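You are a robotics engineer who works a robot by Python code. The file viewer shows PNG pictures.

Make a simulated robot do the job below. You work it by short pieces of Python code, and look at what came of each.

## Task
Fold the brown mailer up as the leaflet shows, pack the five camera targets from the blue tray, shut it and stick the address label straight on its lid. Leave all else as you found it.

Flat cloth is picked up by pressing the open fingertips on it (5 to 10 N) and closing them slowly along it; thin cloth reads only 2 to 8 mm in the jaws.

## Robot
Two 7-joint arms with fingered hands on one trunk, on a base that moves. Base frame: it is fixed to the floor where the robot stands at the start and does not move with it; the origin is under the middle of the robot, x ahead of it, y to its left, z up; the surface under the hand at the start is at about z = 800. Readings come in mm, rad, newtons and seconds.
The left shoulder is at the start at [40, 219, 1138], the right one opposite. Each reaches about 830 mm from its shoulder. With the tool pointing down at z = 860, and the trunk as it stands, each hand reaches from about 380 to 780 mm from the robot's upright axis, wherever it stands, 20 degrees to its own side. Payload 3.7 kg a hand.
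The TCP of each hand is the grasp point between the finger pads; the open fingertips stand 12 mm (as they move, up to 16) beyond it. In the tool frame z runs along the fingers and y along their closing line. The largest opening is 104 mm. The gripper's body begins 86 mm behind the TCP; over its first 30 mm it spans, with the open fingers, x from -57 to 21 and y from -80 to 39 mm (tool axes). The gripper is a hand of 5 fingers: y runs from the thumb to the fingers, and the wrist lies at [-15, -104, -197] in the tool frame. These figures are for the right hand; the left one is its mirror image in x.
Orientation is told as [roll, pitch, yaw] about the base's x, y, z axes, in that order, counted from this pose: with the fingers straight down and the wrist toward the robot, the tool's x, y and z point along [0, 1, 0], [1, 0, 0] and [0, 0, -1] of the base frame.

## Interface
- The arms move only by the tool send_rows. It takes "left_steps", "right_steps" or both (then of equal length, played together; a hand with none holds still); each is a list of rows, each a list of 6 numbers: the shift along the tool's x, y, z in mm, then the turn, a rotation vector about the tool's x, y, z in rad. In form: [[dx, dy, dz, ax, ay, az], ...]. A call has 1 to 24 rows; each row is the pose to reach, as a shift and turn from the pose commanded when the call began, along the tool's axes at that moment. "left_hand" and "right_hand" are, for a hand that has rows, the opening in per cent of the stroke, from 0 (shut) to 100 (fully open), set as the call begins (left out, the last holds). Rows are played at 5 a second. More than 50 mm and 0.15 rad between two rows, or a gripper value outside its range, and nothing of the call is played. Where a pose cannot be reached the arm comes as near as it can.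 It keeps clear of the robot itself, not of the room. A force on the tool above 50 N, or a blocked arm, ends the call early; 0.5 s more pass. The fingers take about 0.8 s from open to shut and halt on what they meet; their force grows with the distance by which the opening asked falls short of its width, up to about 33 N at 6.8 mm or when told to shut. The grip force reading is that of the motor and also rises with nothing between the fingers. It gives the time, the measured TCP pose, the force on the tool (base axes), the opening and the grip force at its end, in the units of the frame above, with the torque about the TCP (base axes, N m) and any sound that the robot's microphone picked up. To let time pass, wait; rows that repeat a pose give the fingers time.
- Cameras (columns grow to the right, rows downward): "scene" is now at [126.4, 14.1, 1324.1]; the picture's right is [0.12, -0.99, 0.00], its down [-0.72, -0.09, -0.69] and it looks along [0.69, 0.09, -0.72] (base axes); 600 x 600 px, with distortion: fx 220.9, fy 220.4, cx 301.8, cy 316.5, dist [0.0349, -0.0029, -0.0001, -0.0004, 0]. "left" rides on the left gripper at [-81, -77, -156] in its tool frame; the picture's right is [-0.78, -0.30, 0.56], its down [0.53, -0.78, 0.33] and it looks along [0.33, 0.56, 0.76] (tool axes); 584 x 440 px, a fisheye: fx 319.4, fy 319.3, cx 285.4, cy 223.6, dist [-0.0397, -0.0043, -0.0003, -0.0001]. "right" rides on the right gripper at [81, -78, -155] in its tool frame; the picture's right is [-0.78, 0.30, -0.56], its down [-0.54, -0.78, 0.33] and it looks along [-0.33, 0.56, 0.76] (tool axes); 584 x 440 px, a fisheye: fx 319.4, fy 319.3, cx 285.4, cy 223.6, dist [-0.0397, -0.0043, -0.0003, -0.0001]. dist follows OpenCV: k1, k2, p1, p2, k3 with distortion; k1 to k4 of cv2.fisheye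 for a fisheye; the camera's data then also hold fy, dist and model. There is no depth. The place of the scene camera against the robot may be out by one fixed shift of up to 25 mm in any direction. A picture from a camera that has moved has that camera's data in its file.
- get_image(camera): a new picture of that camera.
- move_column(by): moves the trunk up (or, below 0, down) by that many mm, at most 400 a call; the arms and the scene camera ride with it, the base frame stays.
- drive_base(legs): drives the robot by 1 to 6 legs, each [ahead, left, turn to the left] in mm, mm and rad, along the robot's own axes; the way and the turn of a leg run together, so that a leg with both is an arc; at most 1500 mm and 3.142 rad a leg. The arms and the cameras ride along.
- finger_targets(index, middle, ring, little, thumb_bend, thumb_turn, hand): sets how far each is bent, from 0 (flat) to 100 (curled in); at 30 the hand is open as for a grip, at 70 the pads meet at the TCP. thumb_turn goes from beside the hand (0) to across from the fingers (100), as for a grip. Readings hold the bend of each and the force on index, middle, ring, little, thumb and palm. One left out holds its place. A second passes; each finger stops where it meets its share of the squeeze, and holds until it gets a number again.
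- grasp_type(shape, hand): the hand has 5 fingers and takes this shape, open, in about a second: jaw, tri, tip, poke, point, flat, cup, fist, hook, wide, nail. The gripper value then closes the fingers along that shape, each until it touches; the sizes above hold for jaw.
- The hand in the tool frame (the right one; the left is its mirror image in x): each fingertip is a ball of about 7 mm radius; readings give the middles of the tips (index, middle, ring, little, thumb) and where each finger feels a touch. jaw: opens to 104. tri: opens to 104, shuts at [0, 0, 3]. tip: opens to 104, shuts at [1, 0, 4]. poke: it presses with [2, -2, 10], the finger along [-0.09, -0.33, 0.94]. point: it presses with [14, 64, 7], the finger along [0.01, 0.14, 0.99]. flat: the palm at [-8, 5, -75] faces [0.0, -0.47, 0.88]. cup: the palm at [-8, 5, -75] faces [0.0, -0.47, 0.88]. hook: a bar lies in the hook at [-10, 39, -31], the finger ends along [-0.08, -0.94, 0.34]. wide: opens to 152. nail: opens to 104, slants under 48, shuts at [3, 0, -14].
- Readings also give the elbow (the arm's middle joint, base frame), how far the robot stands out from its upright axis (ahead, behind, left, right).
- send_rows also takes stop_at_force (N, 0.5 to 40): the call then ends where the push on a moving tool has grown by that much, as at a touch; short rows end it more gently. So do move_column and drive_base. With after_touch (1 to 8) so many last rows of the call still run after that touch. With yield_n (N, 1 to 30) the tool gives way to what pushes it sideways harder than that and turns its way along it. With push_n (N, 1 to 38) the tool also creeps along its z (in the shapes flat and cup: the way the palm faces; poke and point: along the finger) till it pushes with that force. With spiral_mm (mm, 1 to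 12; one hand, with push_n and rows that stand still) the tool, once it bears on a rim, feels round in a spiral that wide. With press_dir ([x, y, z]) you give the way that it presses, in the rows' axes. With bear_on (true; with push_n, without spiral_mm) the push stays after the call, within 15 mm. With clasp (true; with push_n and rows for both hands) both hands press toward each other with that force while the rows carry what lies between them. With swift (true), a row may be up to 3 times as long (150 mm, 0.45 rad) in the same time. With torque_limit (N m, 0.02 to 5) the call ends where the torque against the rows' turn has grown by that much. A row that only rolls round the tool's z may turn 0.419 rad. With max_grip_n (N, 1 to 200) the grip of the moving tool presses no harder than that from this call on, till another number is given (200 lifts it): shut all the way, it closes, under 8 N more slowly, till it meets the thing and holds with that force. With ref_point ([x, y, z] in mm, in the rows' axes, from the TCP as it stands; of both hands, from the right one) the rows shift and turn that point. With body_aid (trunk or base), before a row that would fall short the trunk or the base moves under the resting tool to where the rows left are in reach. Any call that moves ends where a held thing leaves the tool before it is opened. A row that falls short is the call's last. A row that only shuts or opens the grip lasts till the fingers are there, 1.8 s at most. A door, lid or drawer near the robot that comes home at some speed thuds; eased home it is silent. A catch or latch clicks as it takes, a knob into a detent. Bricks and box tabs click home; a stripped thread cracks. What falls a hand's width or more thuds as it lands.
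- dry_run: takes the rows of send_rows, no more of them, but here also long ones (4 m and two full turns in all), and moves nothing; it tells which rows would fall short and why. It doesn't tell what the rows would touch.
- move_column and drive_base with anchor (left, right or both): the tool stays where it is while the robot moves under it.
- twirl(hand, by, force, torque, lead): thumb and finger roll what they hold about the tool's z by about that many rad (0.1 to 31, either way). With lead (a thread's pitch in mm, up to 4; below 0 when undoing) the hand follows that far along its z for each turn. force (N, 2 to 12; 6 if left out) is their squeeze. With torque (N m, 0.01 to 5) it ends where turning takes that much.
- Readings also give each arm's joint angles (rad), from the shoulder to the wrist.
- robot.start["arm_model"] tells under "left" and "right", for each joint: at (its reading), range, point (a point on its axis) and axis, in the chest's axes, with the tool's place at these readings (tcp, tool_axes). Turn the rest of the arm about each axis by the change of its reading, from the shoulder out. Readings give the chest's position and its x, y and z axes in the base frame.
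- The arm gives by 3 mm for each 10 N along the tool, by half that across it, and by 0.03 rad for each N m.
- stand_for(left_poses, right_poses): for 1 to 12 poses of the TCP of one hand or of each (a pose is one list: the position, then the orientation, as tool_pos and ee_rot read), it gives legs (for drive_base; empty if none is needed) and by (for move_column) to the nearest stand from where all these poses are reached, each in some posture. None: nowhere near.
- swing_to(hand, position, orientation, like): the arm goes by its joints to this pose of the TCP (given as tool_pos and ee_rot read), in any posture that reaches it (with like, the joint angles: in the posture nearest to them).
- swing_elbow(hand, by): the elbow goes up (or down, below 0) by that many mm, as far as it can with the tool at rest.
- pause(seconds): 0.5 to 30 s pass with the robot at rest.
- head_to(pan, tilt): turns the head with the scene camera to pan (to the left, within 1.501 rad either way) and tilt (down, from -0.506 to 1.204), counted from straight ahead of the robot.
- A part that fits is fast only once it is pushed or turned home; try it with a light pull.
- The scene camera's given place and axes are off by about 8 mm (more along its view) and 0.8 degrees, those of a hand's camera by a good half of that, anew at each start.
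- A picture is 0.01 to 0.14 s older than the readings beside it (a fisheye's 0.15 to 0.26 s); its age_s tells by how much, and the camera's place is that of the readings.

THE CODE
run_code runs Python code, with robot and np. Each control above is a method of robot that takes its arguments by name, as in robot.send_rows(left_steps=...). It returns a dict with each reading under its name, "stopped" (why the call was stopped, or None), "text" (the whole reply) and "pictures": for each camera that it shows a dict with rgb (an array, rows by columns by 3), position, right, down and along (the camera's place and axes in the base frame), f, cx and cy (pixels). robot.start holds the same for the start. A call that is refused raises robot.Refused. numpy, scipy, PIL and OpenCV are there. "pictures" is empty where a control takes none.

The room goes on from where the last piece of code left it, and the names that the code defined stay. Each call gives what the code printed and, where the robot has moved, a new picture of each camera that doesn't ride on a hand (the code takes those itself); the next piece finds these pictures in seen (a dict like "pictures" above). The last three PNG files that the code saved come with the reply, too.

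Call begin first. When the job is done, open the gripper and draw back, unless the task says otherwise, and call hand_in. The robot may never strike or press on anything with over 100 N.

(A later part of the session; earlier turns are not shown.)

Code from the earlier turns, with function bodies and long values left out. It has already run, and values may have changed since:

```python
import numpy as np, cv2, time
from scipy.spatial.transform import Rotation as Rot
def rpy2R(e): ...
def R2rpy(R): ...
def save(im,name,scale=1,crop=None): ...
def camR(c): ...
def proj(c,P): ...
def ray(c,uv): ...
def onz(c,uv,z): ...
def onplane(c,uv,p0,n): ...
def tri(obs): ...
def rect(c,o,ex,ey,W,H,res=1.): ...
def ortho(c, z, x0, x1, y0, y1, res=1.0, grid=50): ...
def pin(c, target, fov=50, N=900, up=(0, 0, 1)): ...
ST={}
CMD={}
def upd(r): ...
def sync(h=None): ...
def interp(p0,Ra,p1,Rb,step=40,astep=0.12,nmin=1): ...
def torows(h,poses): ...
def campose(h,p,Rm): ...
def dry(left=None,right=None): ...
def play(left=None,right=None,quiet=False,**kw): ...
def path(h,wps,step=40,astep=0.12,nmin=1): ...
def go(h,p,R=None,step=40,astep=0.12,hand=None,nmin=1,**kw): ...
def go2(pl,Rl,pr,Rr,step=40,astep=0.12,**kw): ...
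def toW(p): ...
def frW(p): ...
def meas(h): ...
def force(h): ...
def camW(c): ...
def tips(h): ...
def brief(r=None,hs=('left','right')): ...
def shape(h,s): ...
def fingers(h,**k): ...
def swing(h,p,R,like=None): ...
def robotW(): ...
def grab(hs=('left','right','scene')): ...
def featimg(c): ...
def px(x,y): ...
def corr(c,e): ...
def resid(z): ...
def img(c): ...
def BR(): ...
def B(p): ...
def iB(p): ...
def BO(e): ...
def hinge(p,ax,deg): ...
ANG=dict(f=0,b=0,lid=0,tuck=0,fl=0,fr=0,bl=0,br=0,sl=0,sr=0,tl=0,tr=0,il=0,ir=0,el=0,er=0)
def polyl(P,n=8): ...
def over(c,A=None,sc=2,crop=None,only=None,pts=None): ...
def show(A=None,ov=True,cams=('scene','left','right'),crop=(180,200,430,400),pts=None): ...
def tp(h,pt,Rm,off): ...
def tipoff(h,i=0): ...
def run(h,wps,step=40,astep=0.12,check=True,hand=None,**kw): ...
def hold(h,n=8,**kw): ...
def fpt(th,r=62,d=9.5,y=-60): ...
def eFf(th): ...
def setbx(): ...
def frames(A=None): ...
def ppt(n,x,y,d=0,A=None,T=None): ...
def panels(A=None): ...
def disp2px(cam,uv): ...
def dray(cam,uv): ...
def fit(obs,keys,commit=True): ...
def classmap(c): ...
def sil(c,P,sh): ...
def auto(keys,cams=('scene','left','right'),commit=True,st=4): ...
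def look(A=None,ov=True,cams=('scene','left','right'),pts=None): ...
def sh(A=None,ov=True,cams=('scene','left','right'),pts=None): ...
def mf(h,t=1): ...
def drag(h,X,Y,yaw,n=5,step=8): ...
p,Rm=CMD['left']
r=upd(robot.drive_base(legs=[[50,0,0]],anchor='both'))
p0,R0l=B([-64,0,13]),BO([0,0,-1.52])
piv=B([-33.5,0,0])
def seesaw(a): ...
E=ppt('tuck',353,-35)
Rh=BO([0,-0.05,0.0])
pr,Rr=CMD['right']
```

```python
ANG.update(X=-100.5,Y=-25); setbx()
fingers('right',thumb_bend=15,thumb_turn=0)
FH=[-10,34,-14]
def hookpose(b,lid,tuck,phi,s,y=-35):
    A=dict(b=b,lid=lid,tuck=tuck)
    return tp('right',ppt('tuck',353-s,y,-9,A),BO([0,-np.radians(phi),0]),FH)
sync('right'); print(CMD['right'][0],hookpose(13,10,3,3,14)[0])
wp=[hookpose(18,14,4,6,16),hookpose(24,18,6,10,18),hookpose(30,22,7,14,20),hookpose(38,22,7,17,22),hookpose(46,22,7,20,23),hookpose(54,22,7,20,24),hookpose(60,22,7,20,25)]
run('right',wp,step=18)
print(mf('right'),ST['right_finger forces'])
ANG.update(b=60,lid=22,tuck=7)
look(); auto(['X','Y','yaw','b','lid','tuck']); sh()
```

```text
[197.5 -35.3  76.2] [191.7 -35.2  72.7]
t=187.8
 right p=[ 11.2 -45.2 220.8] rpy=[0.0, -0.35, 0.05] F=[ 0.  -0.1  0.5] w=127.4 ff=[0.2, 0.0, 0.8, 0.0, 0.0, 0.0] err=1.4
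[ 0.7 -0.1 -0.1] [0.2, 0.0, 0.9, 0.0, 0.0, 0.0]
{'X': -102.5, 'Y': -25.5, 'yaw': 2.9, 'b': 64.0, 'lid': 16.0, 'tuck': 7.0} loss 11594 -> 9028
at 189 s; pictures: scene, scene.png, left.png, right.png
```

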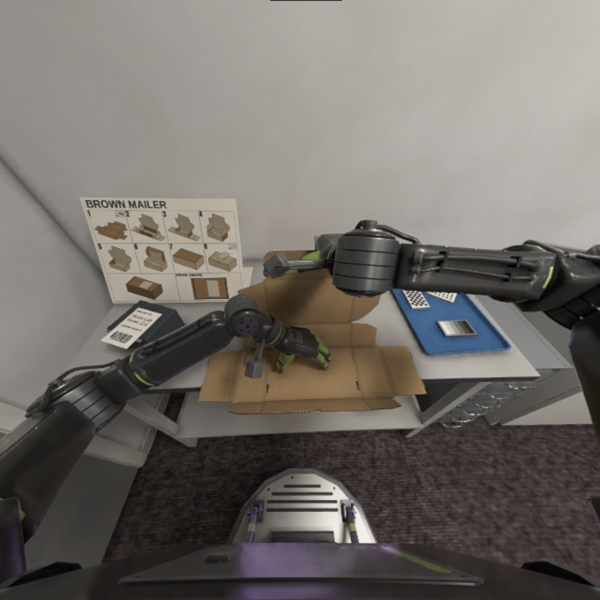

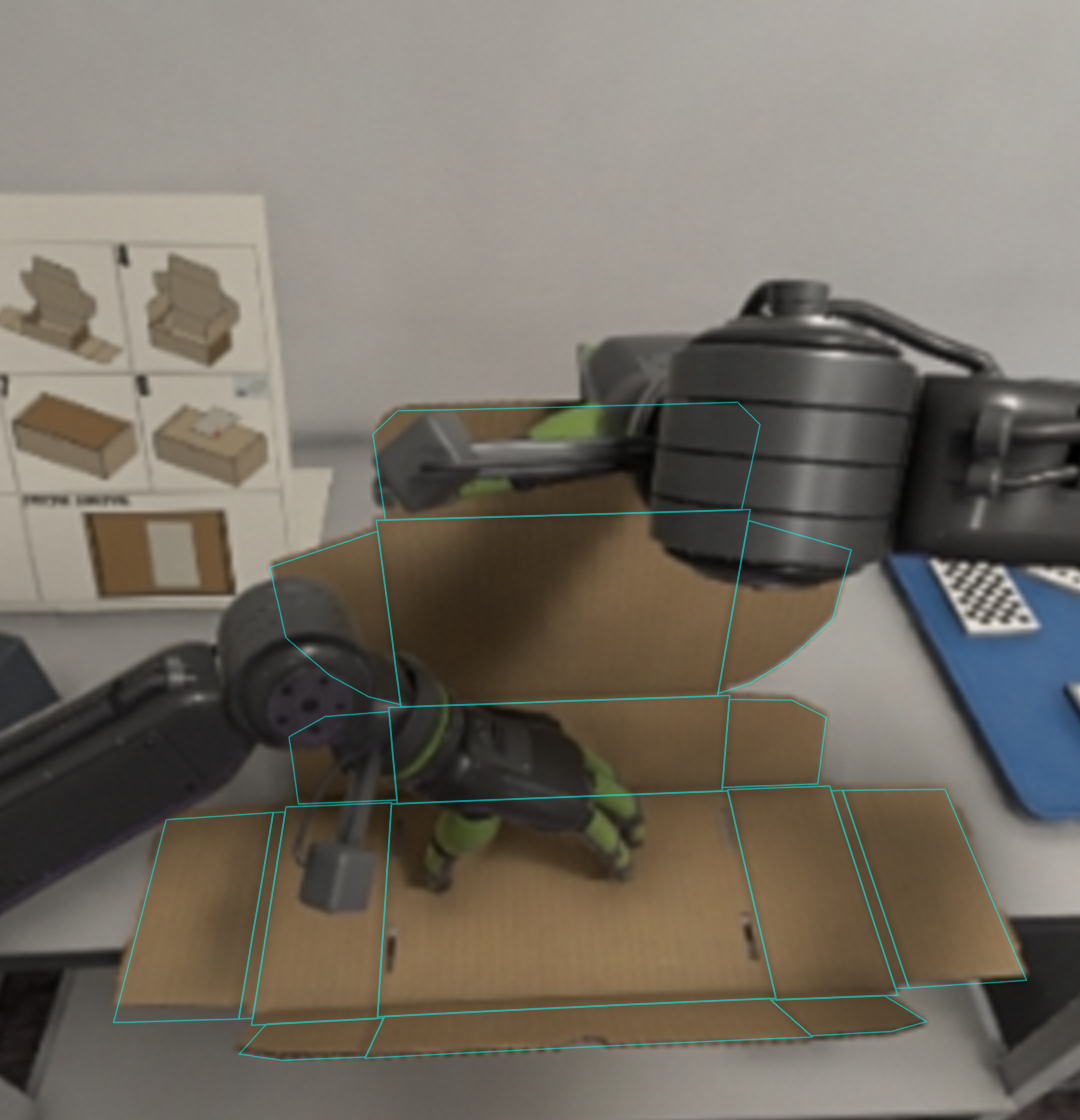

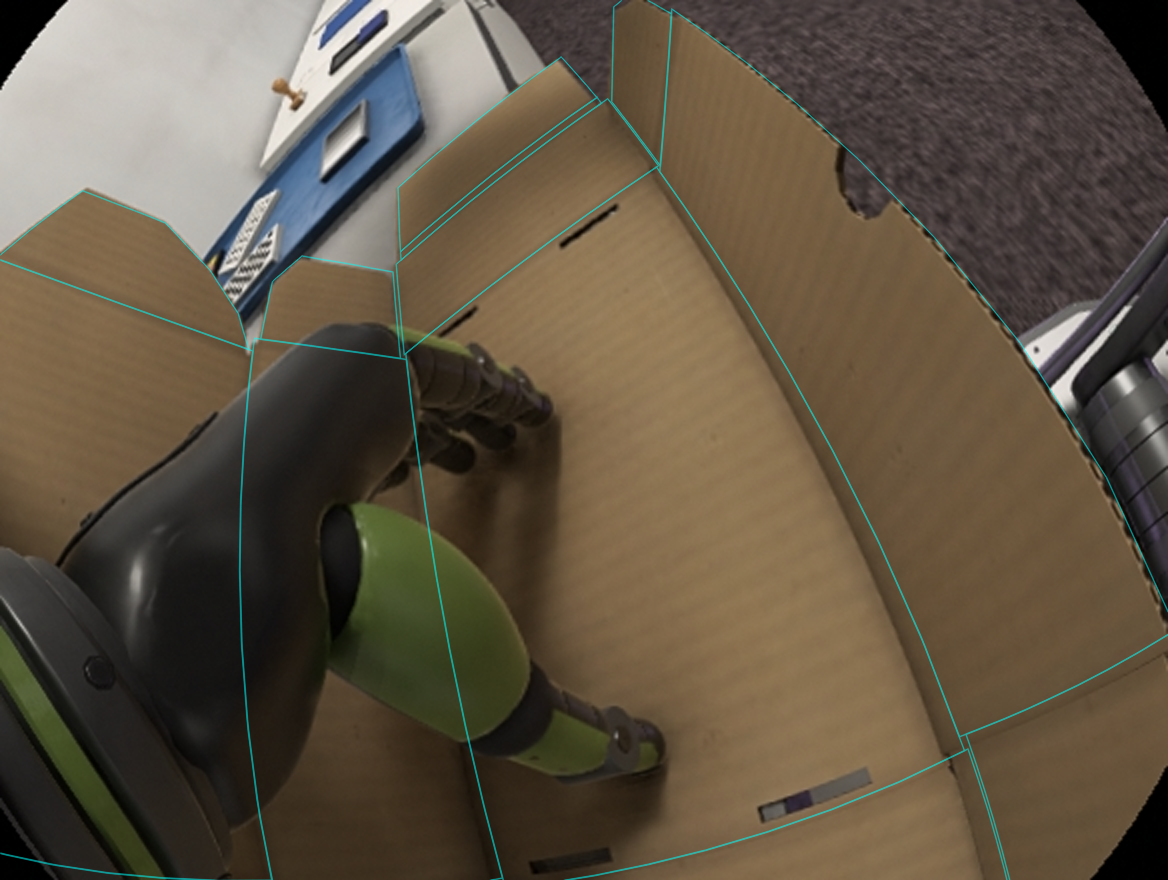

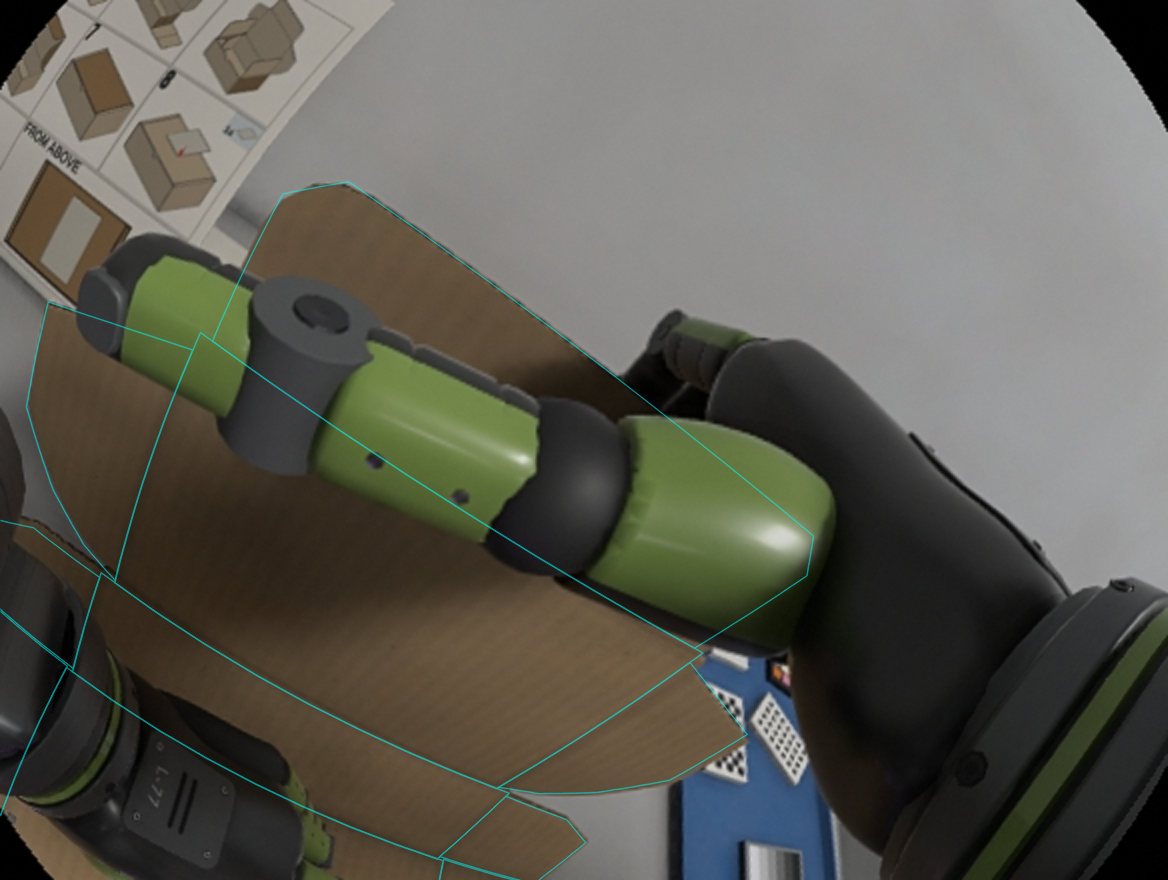

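```python
sync('right')
run('right',[hookpose(70,16,6,20,26,-30),hookpose(75,16,6,20,26,-30)],step=18,quiet=True)
run('right',[hookpose(65,10,3,20,25,-30),hookpose(55,5,2,18,24,-30),hookpose(42,0,0,14,22,-30)],step=18)
sync('left'); p,Rm=CMD['left']
go('left',p+[0,0,45],quiet=True)
go('left',B([5,170,70]),BO([0,0,-1.35]),quiet=True)
shape('left','poke')
r=upd(robot.drive_base(legs=[[-60,0,0]],anchor='both')); print(r['stopped'],robotW()); sync()
go('left',B([20,235,35]),BO([0,0,-1.3]),quiet=True); sync()
go('left',B([20,235,8]),step=5,stop_at_force=3,quiet=True)
hold('left',18)
ANG.update(b=45,lid=0,tuck=0)
look(); auto(['X','Y','yaw','b','lid','tuck']); sh()
```

```text
t=195.8
 right p=[140.6 -33.2 145.3] rpy=[-0.01, -0.24, 0.05] F=[ 0.2  0.9 -0.3] w=127.4 ff=[0.0, 0.0, 0.0, 0.1, 0.0, 0.0] err=2.2
None [-547.9    1.6    0. ]
STOPPED: stopped in row 6 (left hand): the force on the tool changed by as much as was asked; the commanded pose now lies on the row's line, as far along as the tool got
t=206.4
 left p=[-95.4 210.   12.1] rpy=[-0.0, -0.01, -1.25] F=[-3.5 -6.1 20.2] w=0.0 ff=[19.8, 0.1, 0.0, 0.0, 0.0, 0.0] err=0.0
{'X': -100.5, 'Y': -24.5, 'yaw': 2.5, 'b': 43.0, 'lid': 5.5, 'tuck': -1.0} loss 13296 -> 11284
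at 206 s; pictures: scene, scene.png, left.png, right.png
```

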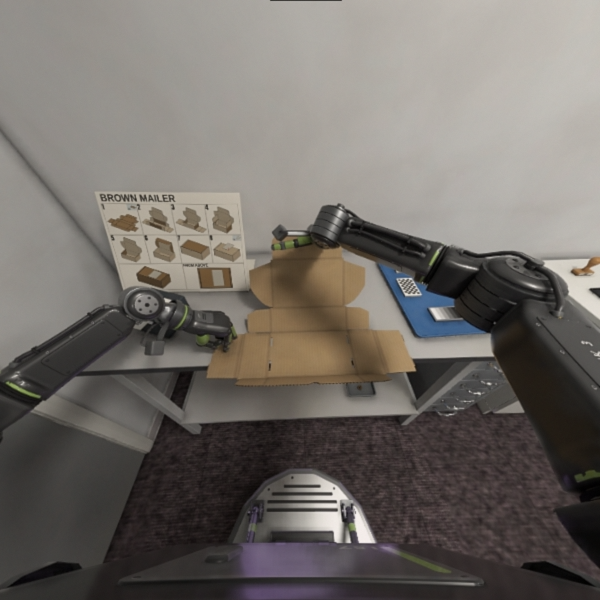

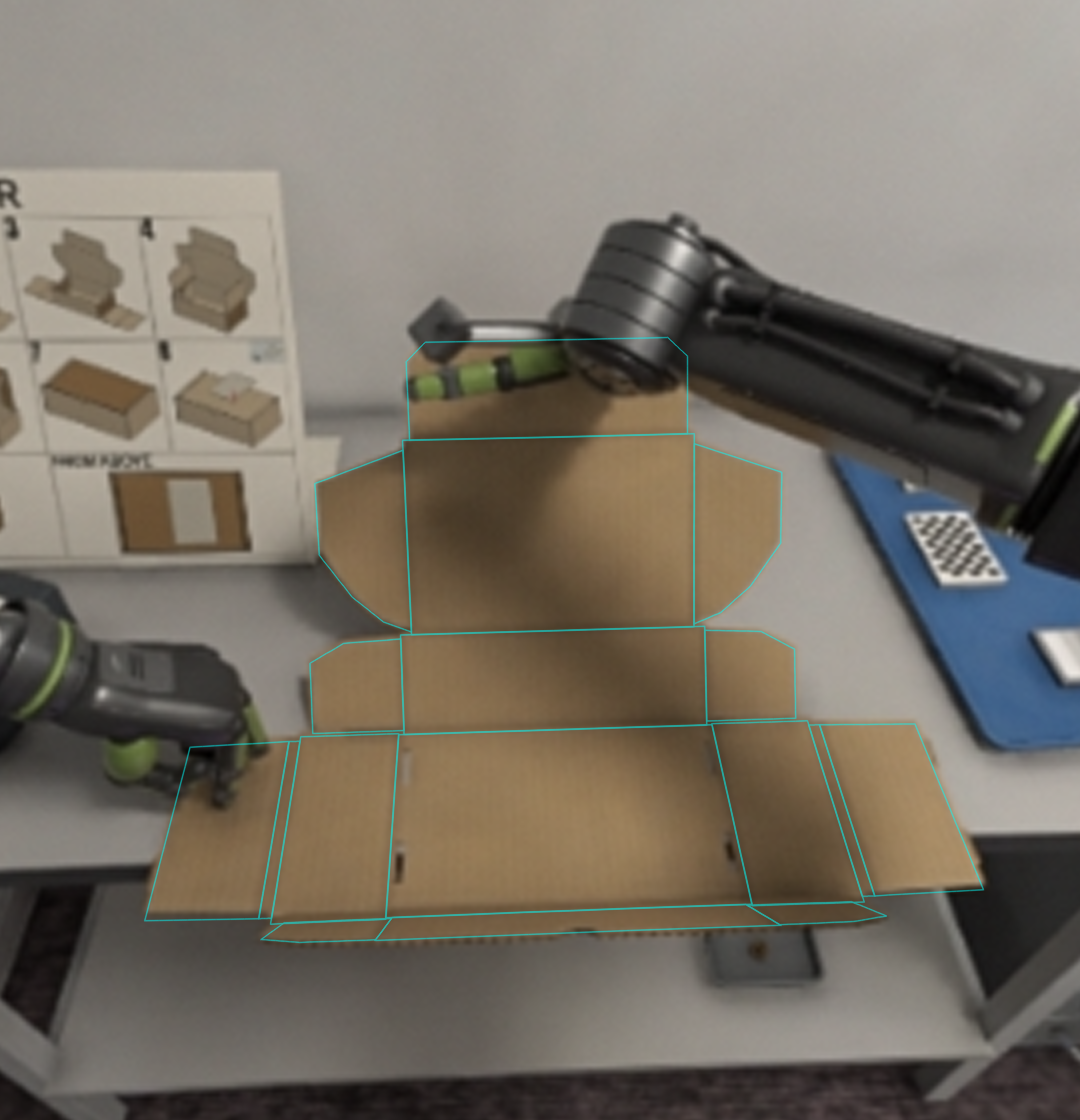

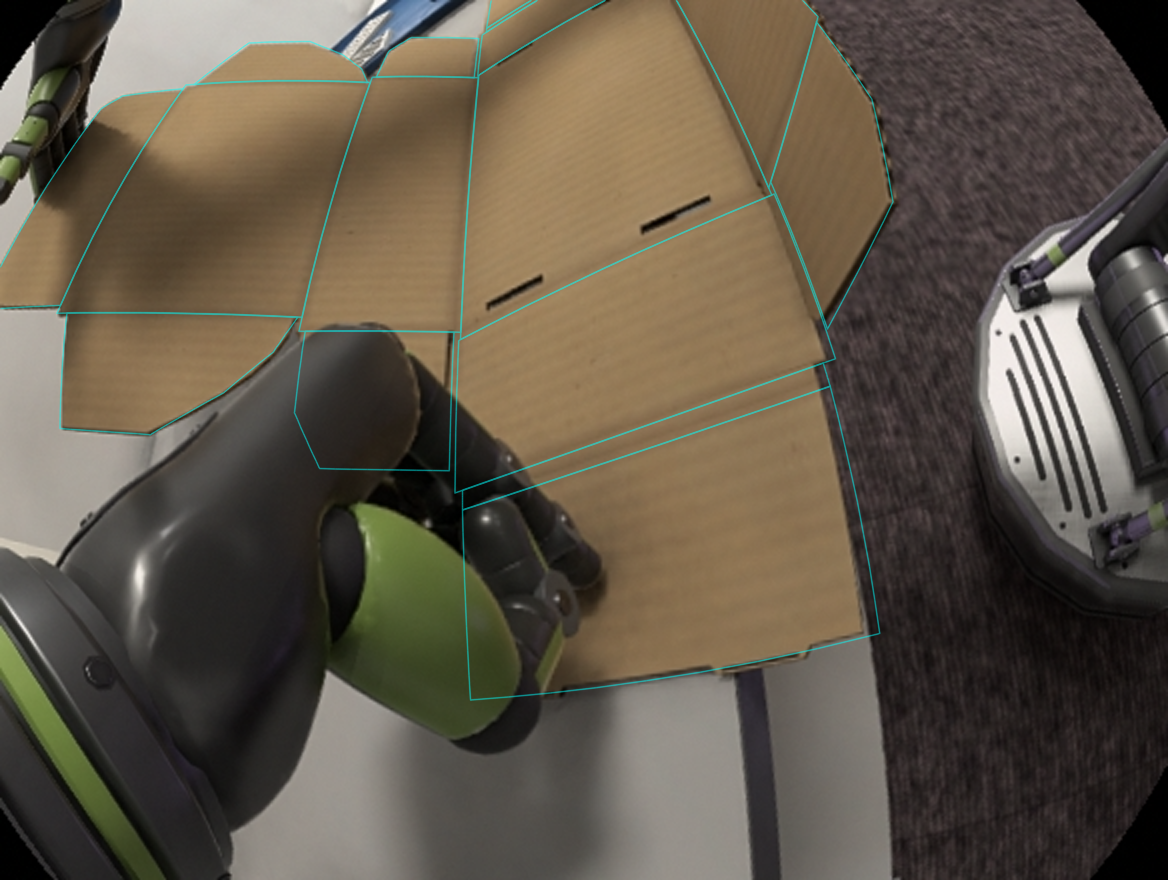

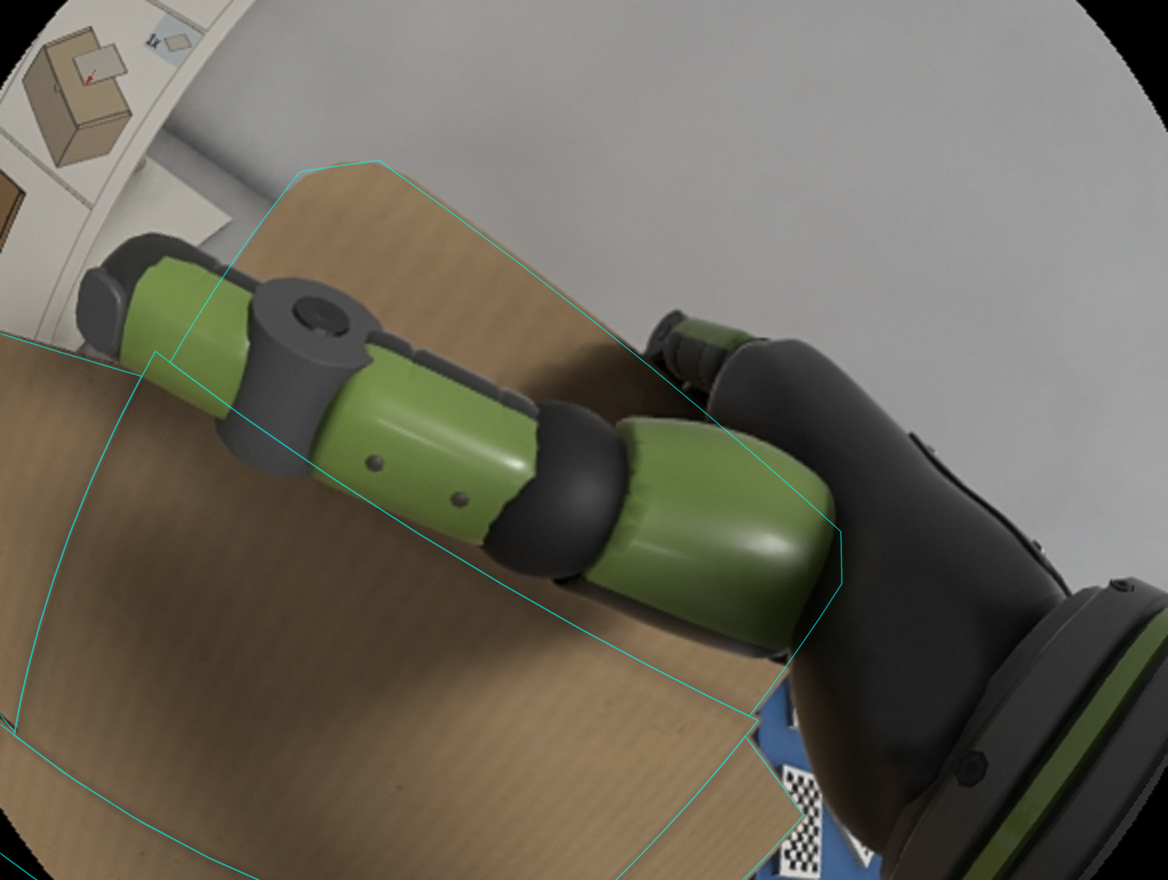

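```python
sync('right'); ANG.update(X=-100,Y=-25,yaw=2.7); setbx()
wp=[hookpose(50,4,2,16,23,-25),hookpose(60,9,4,18,25,-25),hookpose(72,15,6,18,26,-20),hookpose(82,16,6,16,28,-20),hookpose(92,16,6,14,30,-20),hookpose(102,16,6,12,32,-20),hookpose(108,16,6,10,34,-20),hookpose(114,16,6,10,35,-20)]
run('right',wp,step=22)
print(mf('right'),ST['right_finger forces'])
ANG.update(b=114,lid=16,tuck=6)
look(); auto(['X','Y','yaw','b','lid','tuck']); sh()
```

```text
t=211.8
 right p=[-195.   -39.   184.6] rpy=[-0.0, -0.18, 0.05] F=[-0.5  0.2  0. ] w=127.4 ff=[0.0, 0.0, 0.7, 0.0, 0.1, 0.0] err=1.4
[ 0.4 -0.   0.5] [0.0, 0.0, 0.7, 0.0, 0.1, 0.0]
{'X': -104.0, 'Y': -23.5, 'yaw': 1.1, 'b': 113.5, 'lid': 16.5, 'tuck': 2.0} loss 11171 -> 9516
at 213 s; pictures: scene, scene.png, left.png, right.png
```

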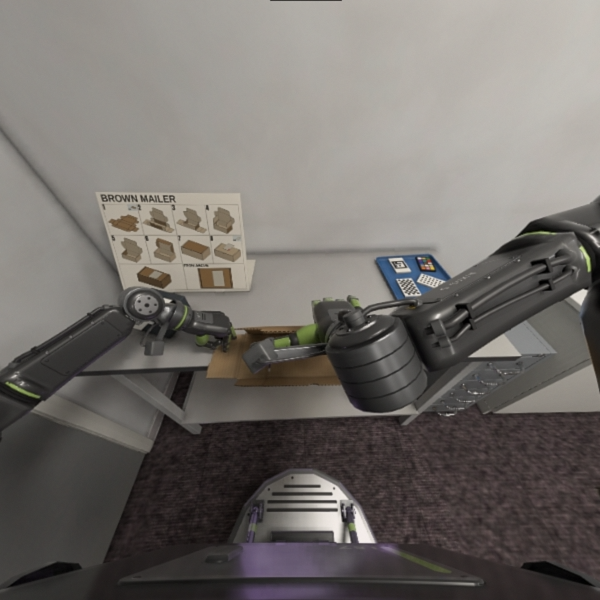

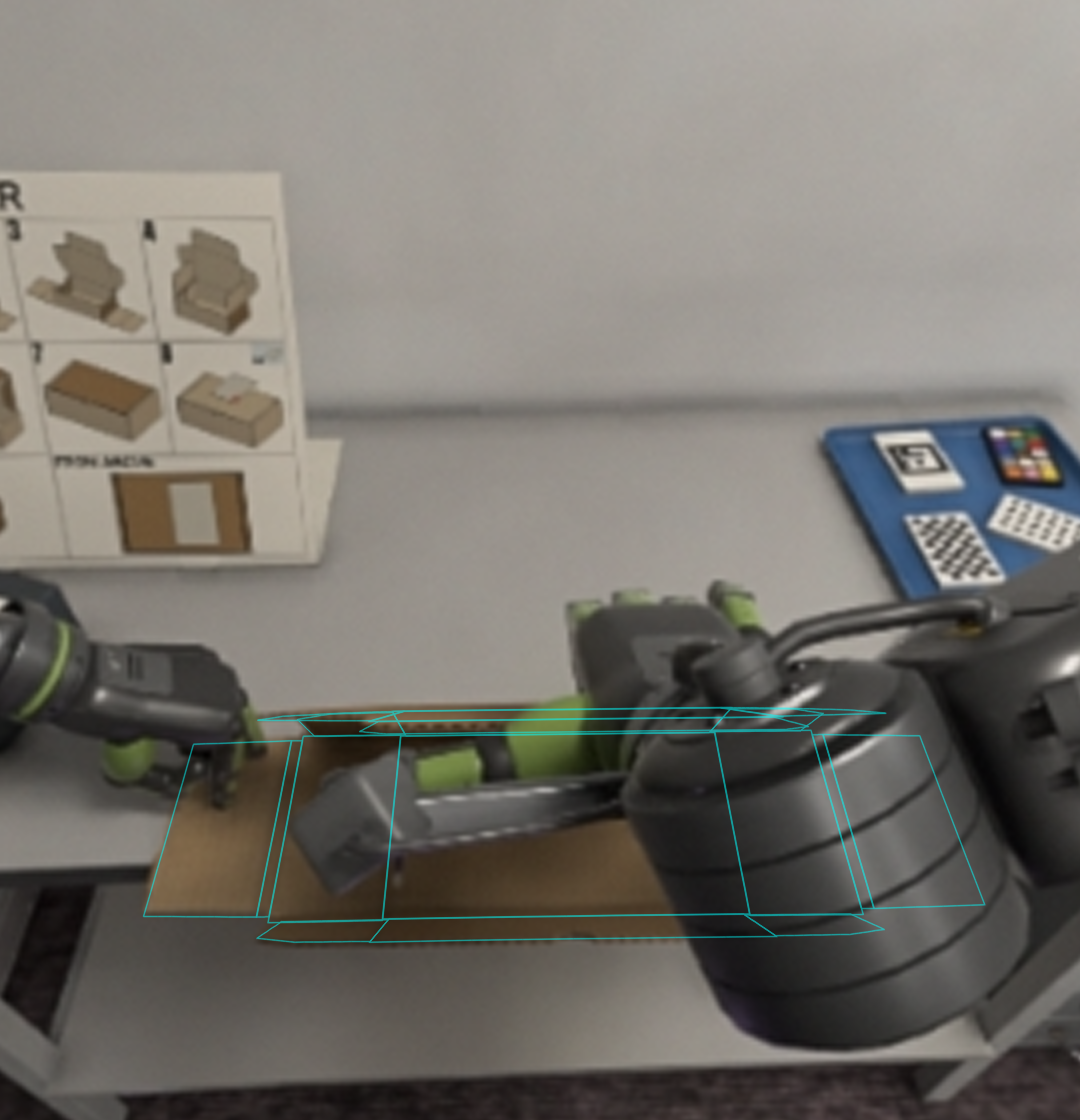

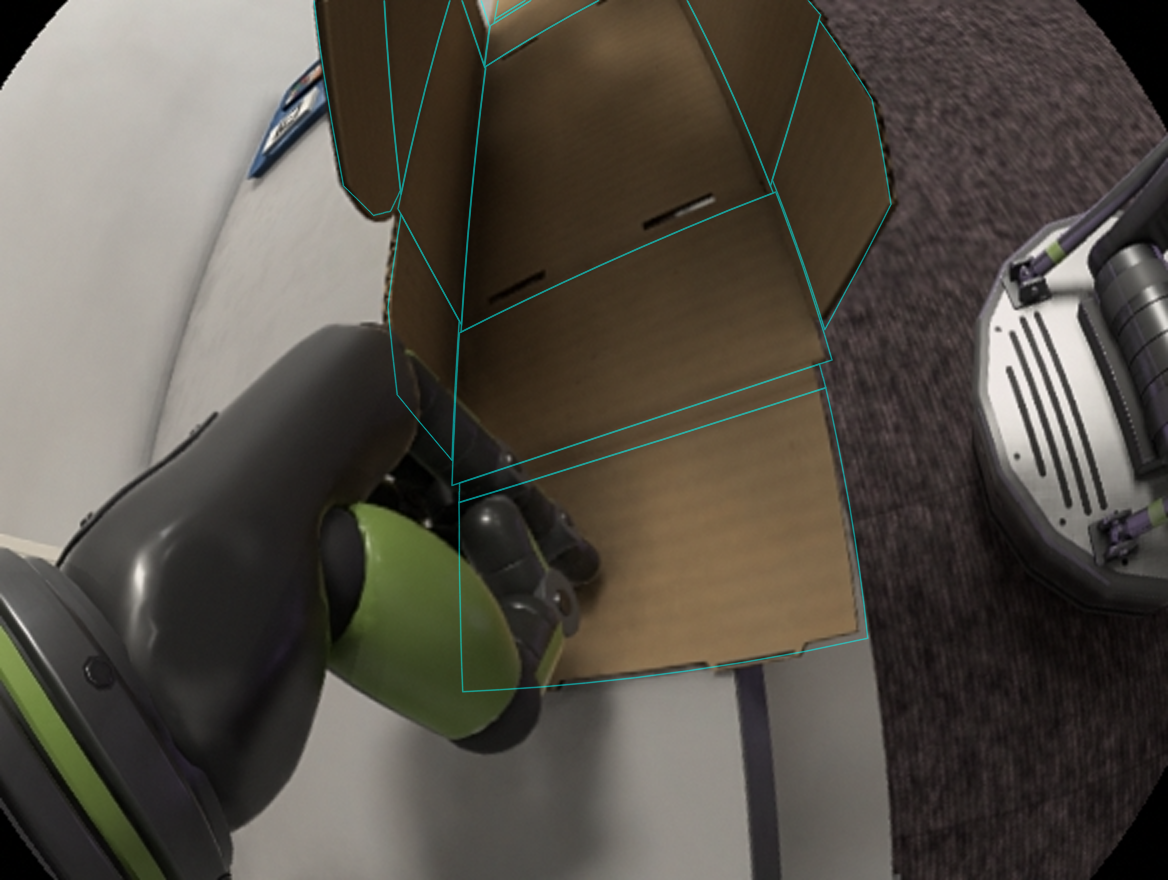

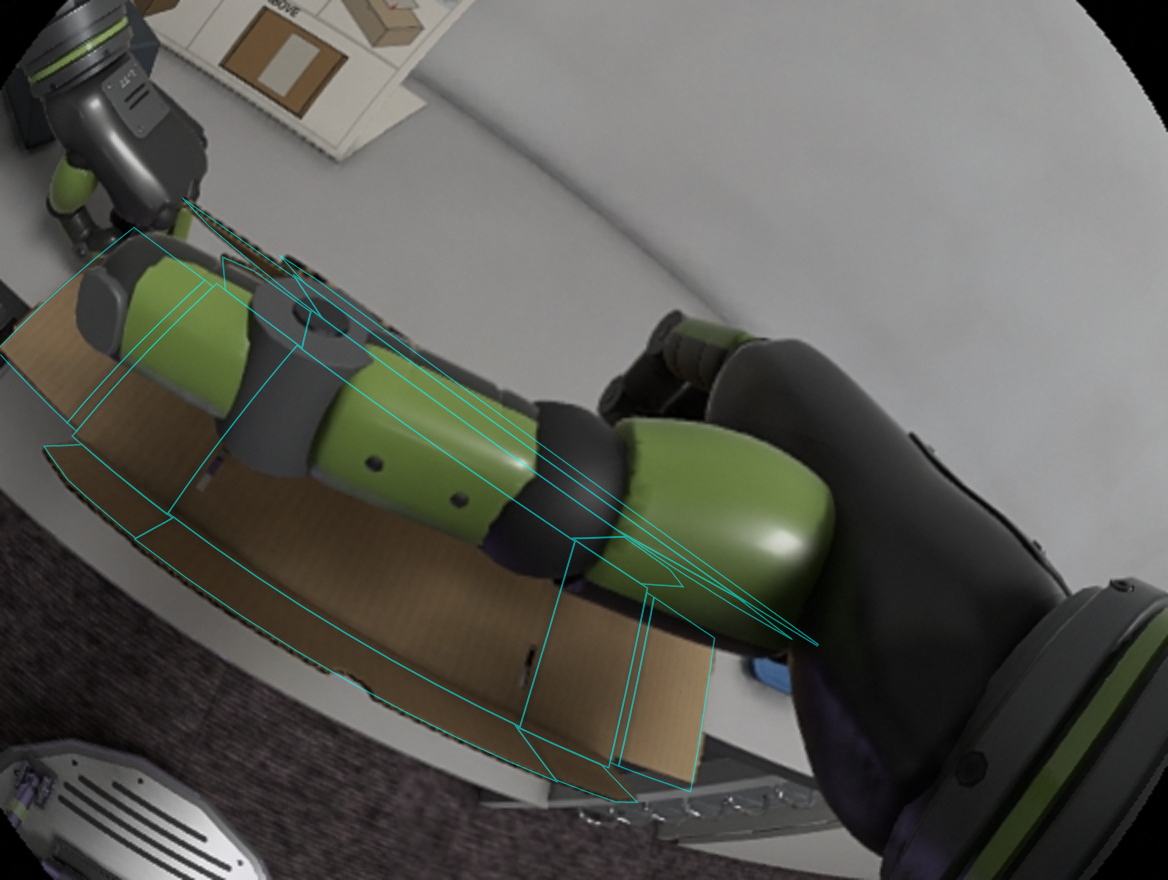

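```python
sync('right')
run('right',[hookpose(105,10,4,10,32,-20),hookpose(95,6,2,12,30,-20),hookpose(85,2,0,14,27,-20),hookpose(78,0,0,14,25,-20)],step=22)
print(ST['right_finger forces'])
ANG.update(b=85,lid=2,tuck=0)
look(); auto(['X','Y','yaw','b','lid','tuck']); sh()
```

```text
t=215.6
 right p=[  0.4 -31.8 227.2] rpy=[-0.0, -0.24, 0.02] F=[-0.1  0.7  0. ] w=127.4 ff=[0.1, 0.2, 0.0, 0.0, 0.1, 0.0] err=1.6
[0.1, 0.2, 0.0, 0.0, 0.1, 0.0]
{'X': -103.5, 'Y': -23.0, 'yaw': 1.7, 'b': 77.5, 'lid': 8.0, 'tuck': 1.0} loss 15757 -> 7889
at 216 s; pictures: scene, scene.png, left.png, right.png
```

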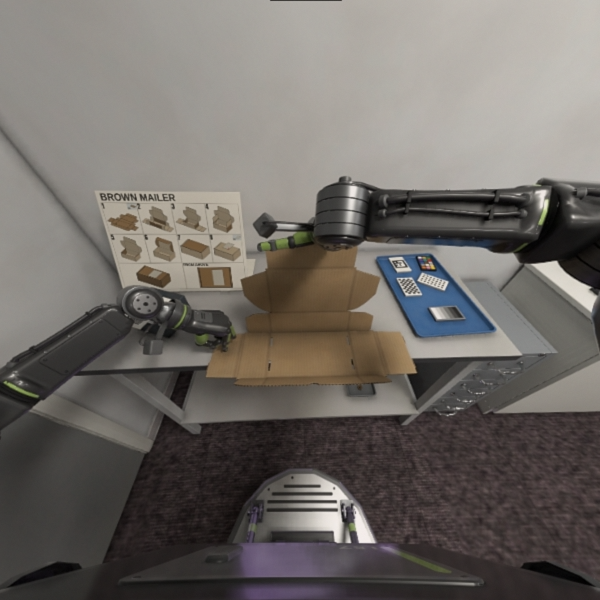

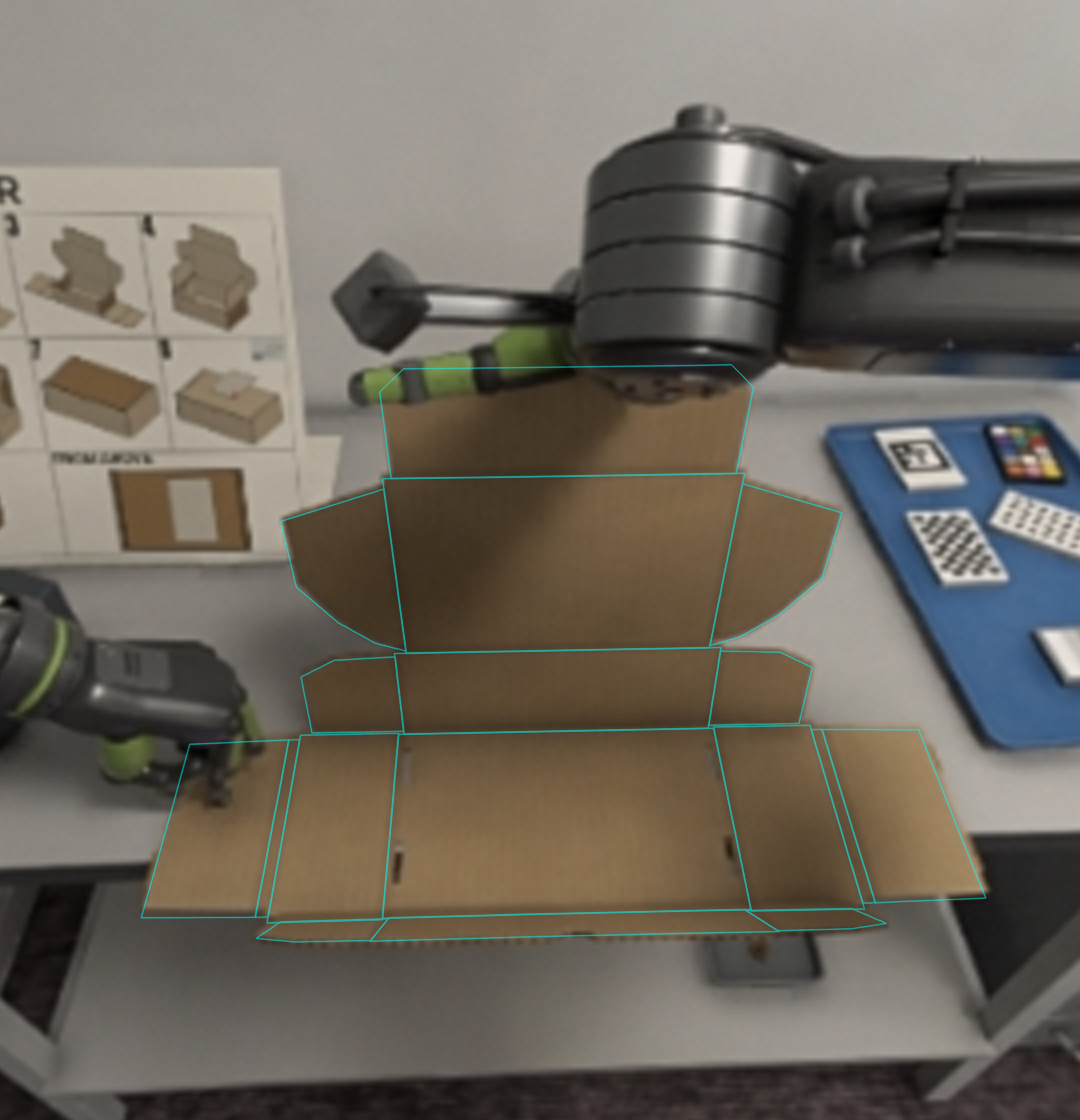

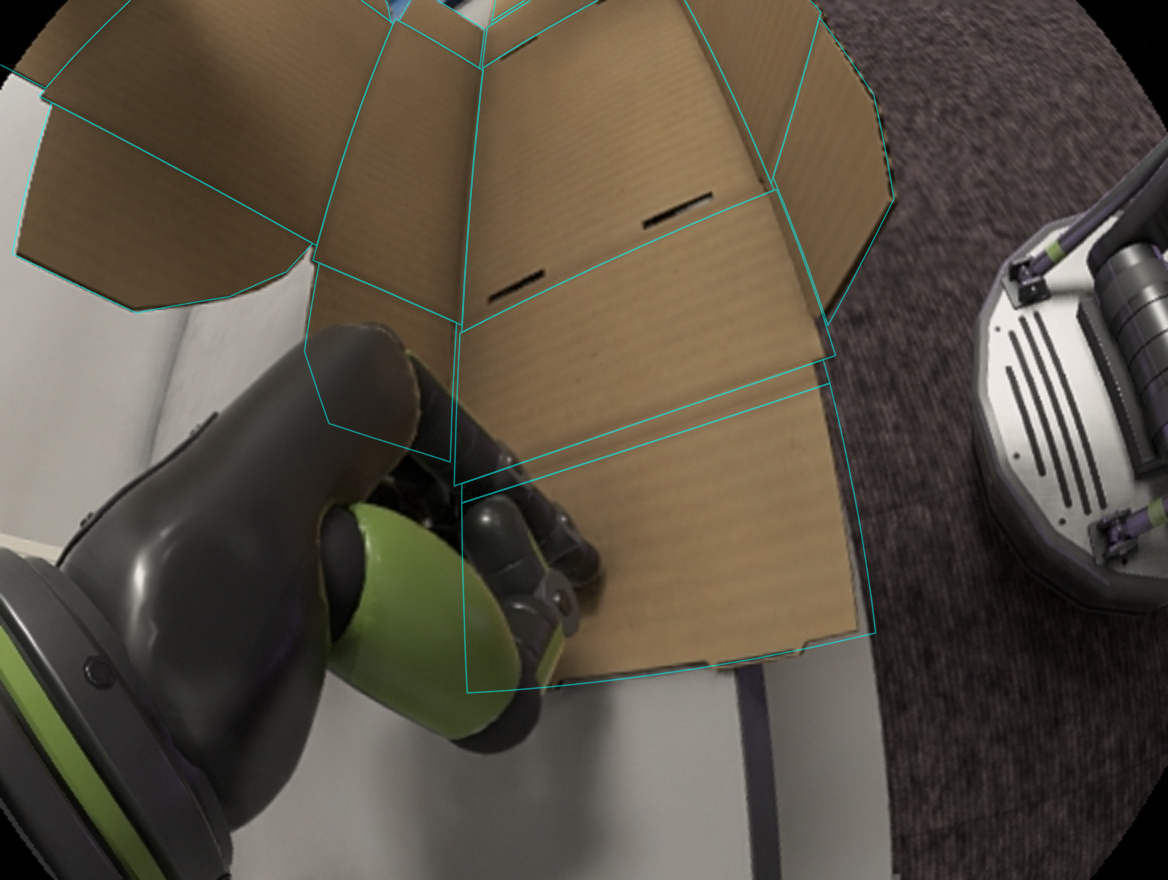

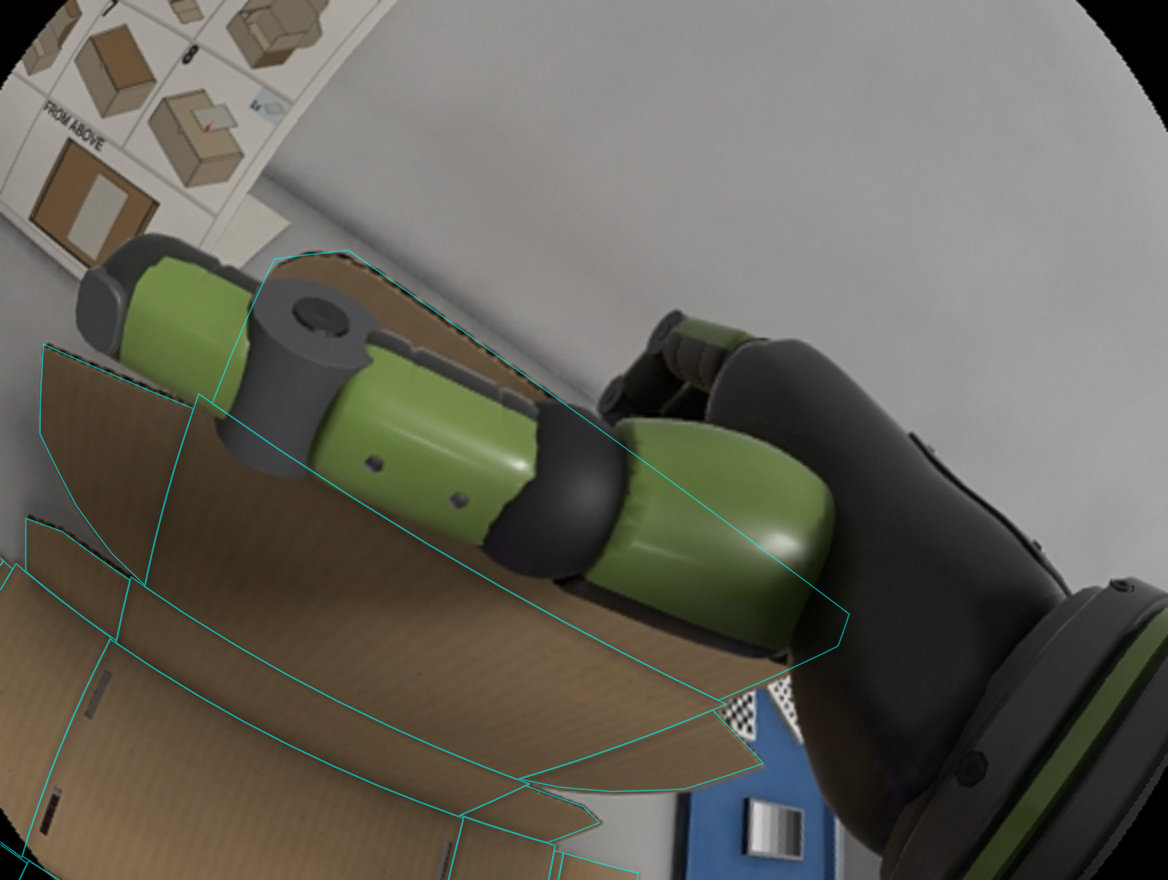

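```python
sync('right')
run('right',[hookpose(82,9,1,14,27,-15),hookpose(95,12,2,12,30,-15),hookpose(108,15,3,10,34,-15),hookpose(118,16,3,8,36,-15),hookpose(125,16,3,6,38,-15)],step=22)
print(mf('right'),ST['right_finger forces'])
ANG.update(b=125,lid=16,tuck=3)
look(); auto(['X','Y','yaw','b','lid'],commit=False)
sync('right')
run('right',[hookpose(115,14,2,8,34,-15),hookpose(100,10,2,12,30,-15),hookpose(88,8,0,14,27,-15),hookpose(80,8,0,14,25,-15)],step=22)
ANG.update(b=86,lid=8,tuck=1)
look(); auto(['X','Y','yaw','b','lid','tuck']); sh()
```

```text
t=219.3
 right p=[-231.8  -28.6  159.3] rpy=[-0.01, -0.1, 0.02] F=[-0.5 -0.3  0.6] w=127.4 ff=[0.0, 0.7, 0.0, 0.1, 0.0, 0.0] err=3.9
[ 0.5 -0.2  0.9] [0.0, 0.5, 0.1, 0.0, 0.1, 0.1]
{'X': -104.0, 'Y': -22.0, 'yaw': 1.5, 'b': 122.5, 'lid': 19.0} loss 8529 -> 7209
t=223.1
 right p=[-33.8 -28.5 234.6] rpy=[0.0, -0.25, 0.03] F=[-0.7 -0.5 -0.4] w=127.4 ff=[0.0, 0.0, 0.0, 0.0, 0.1, 0.0] err=2.8
{'X': -105.0, 'Y': -22.0, 'yaw': 1.7, 'b': 90.0, 'lid': 9.0, 'tuck': 3.0} loss 15551 -> 8558
at 223 s; pictures: scene, scene.png, left.png, right.png
```

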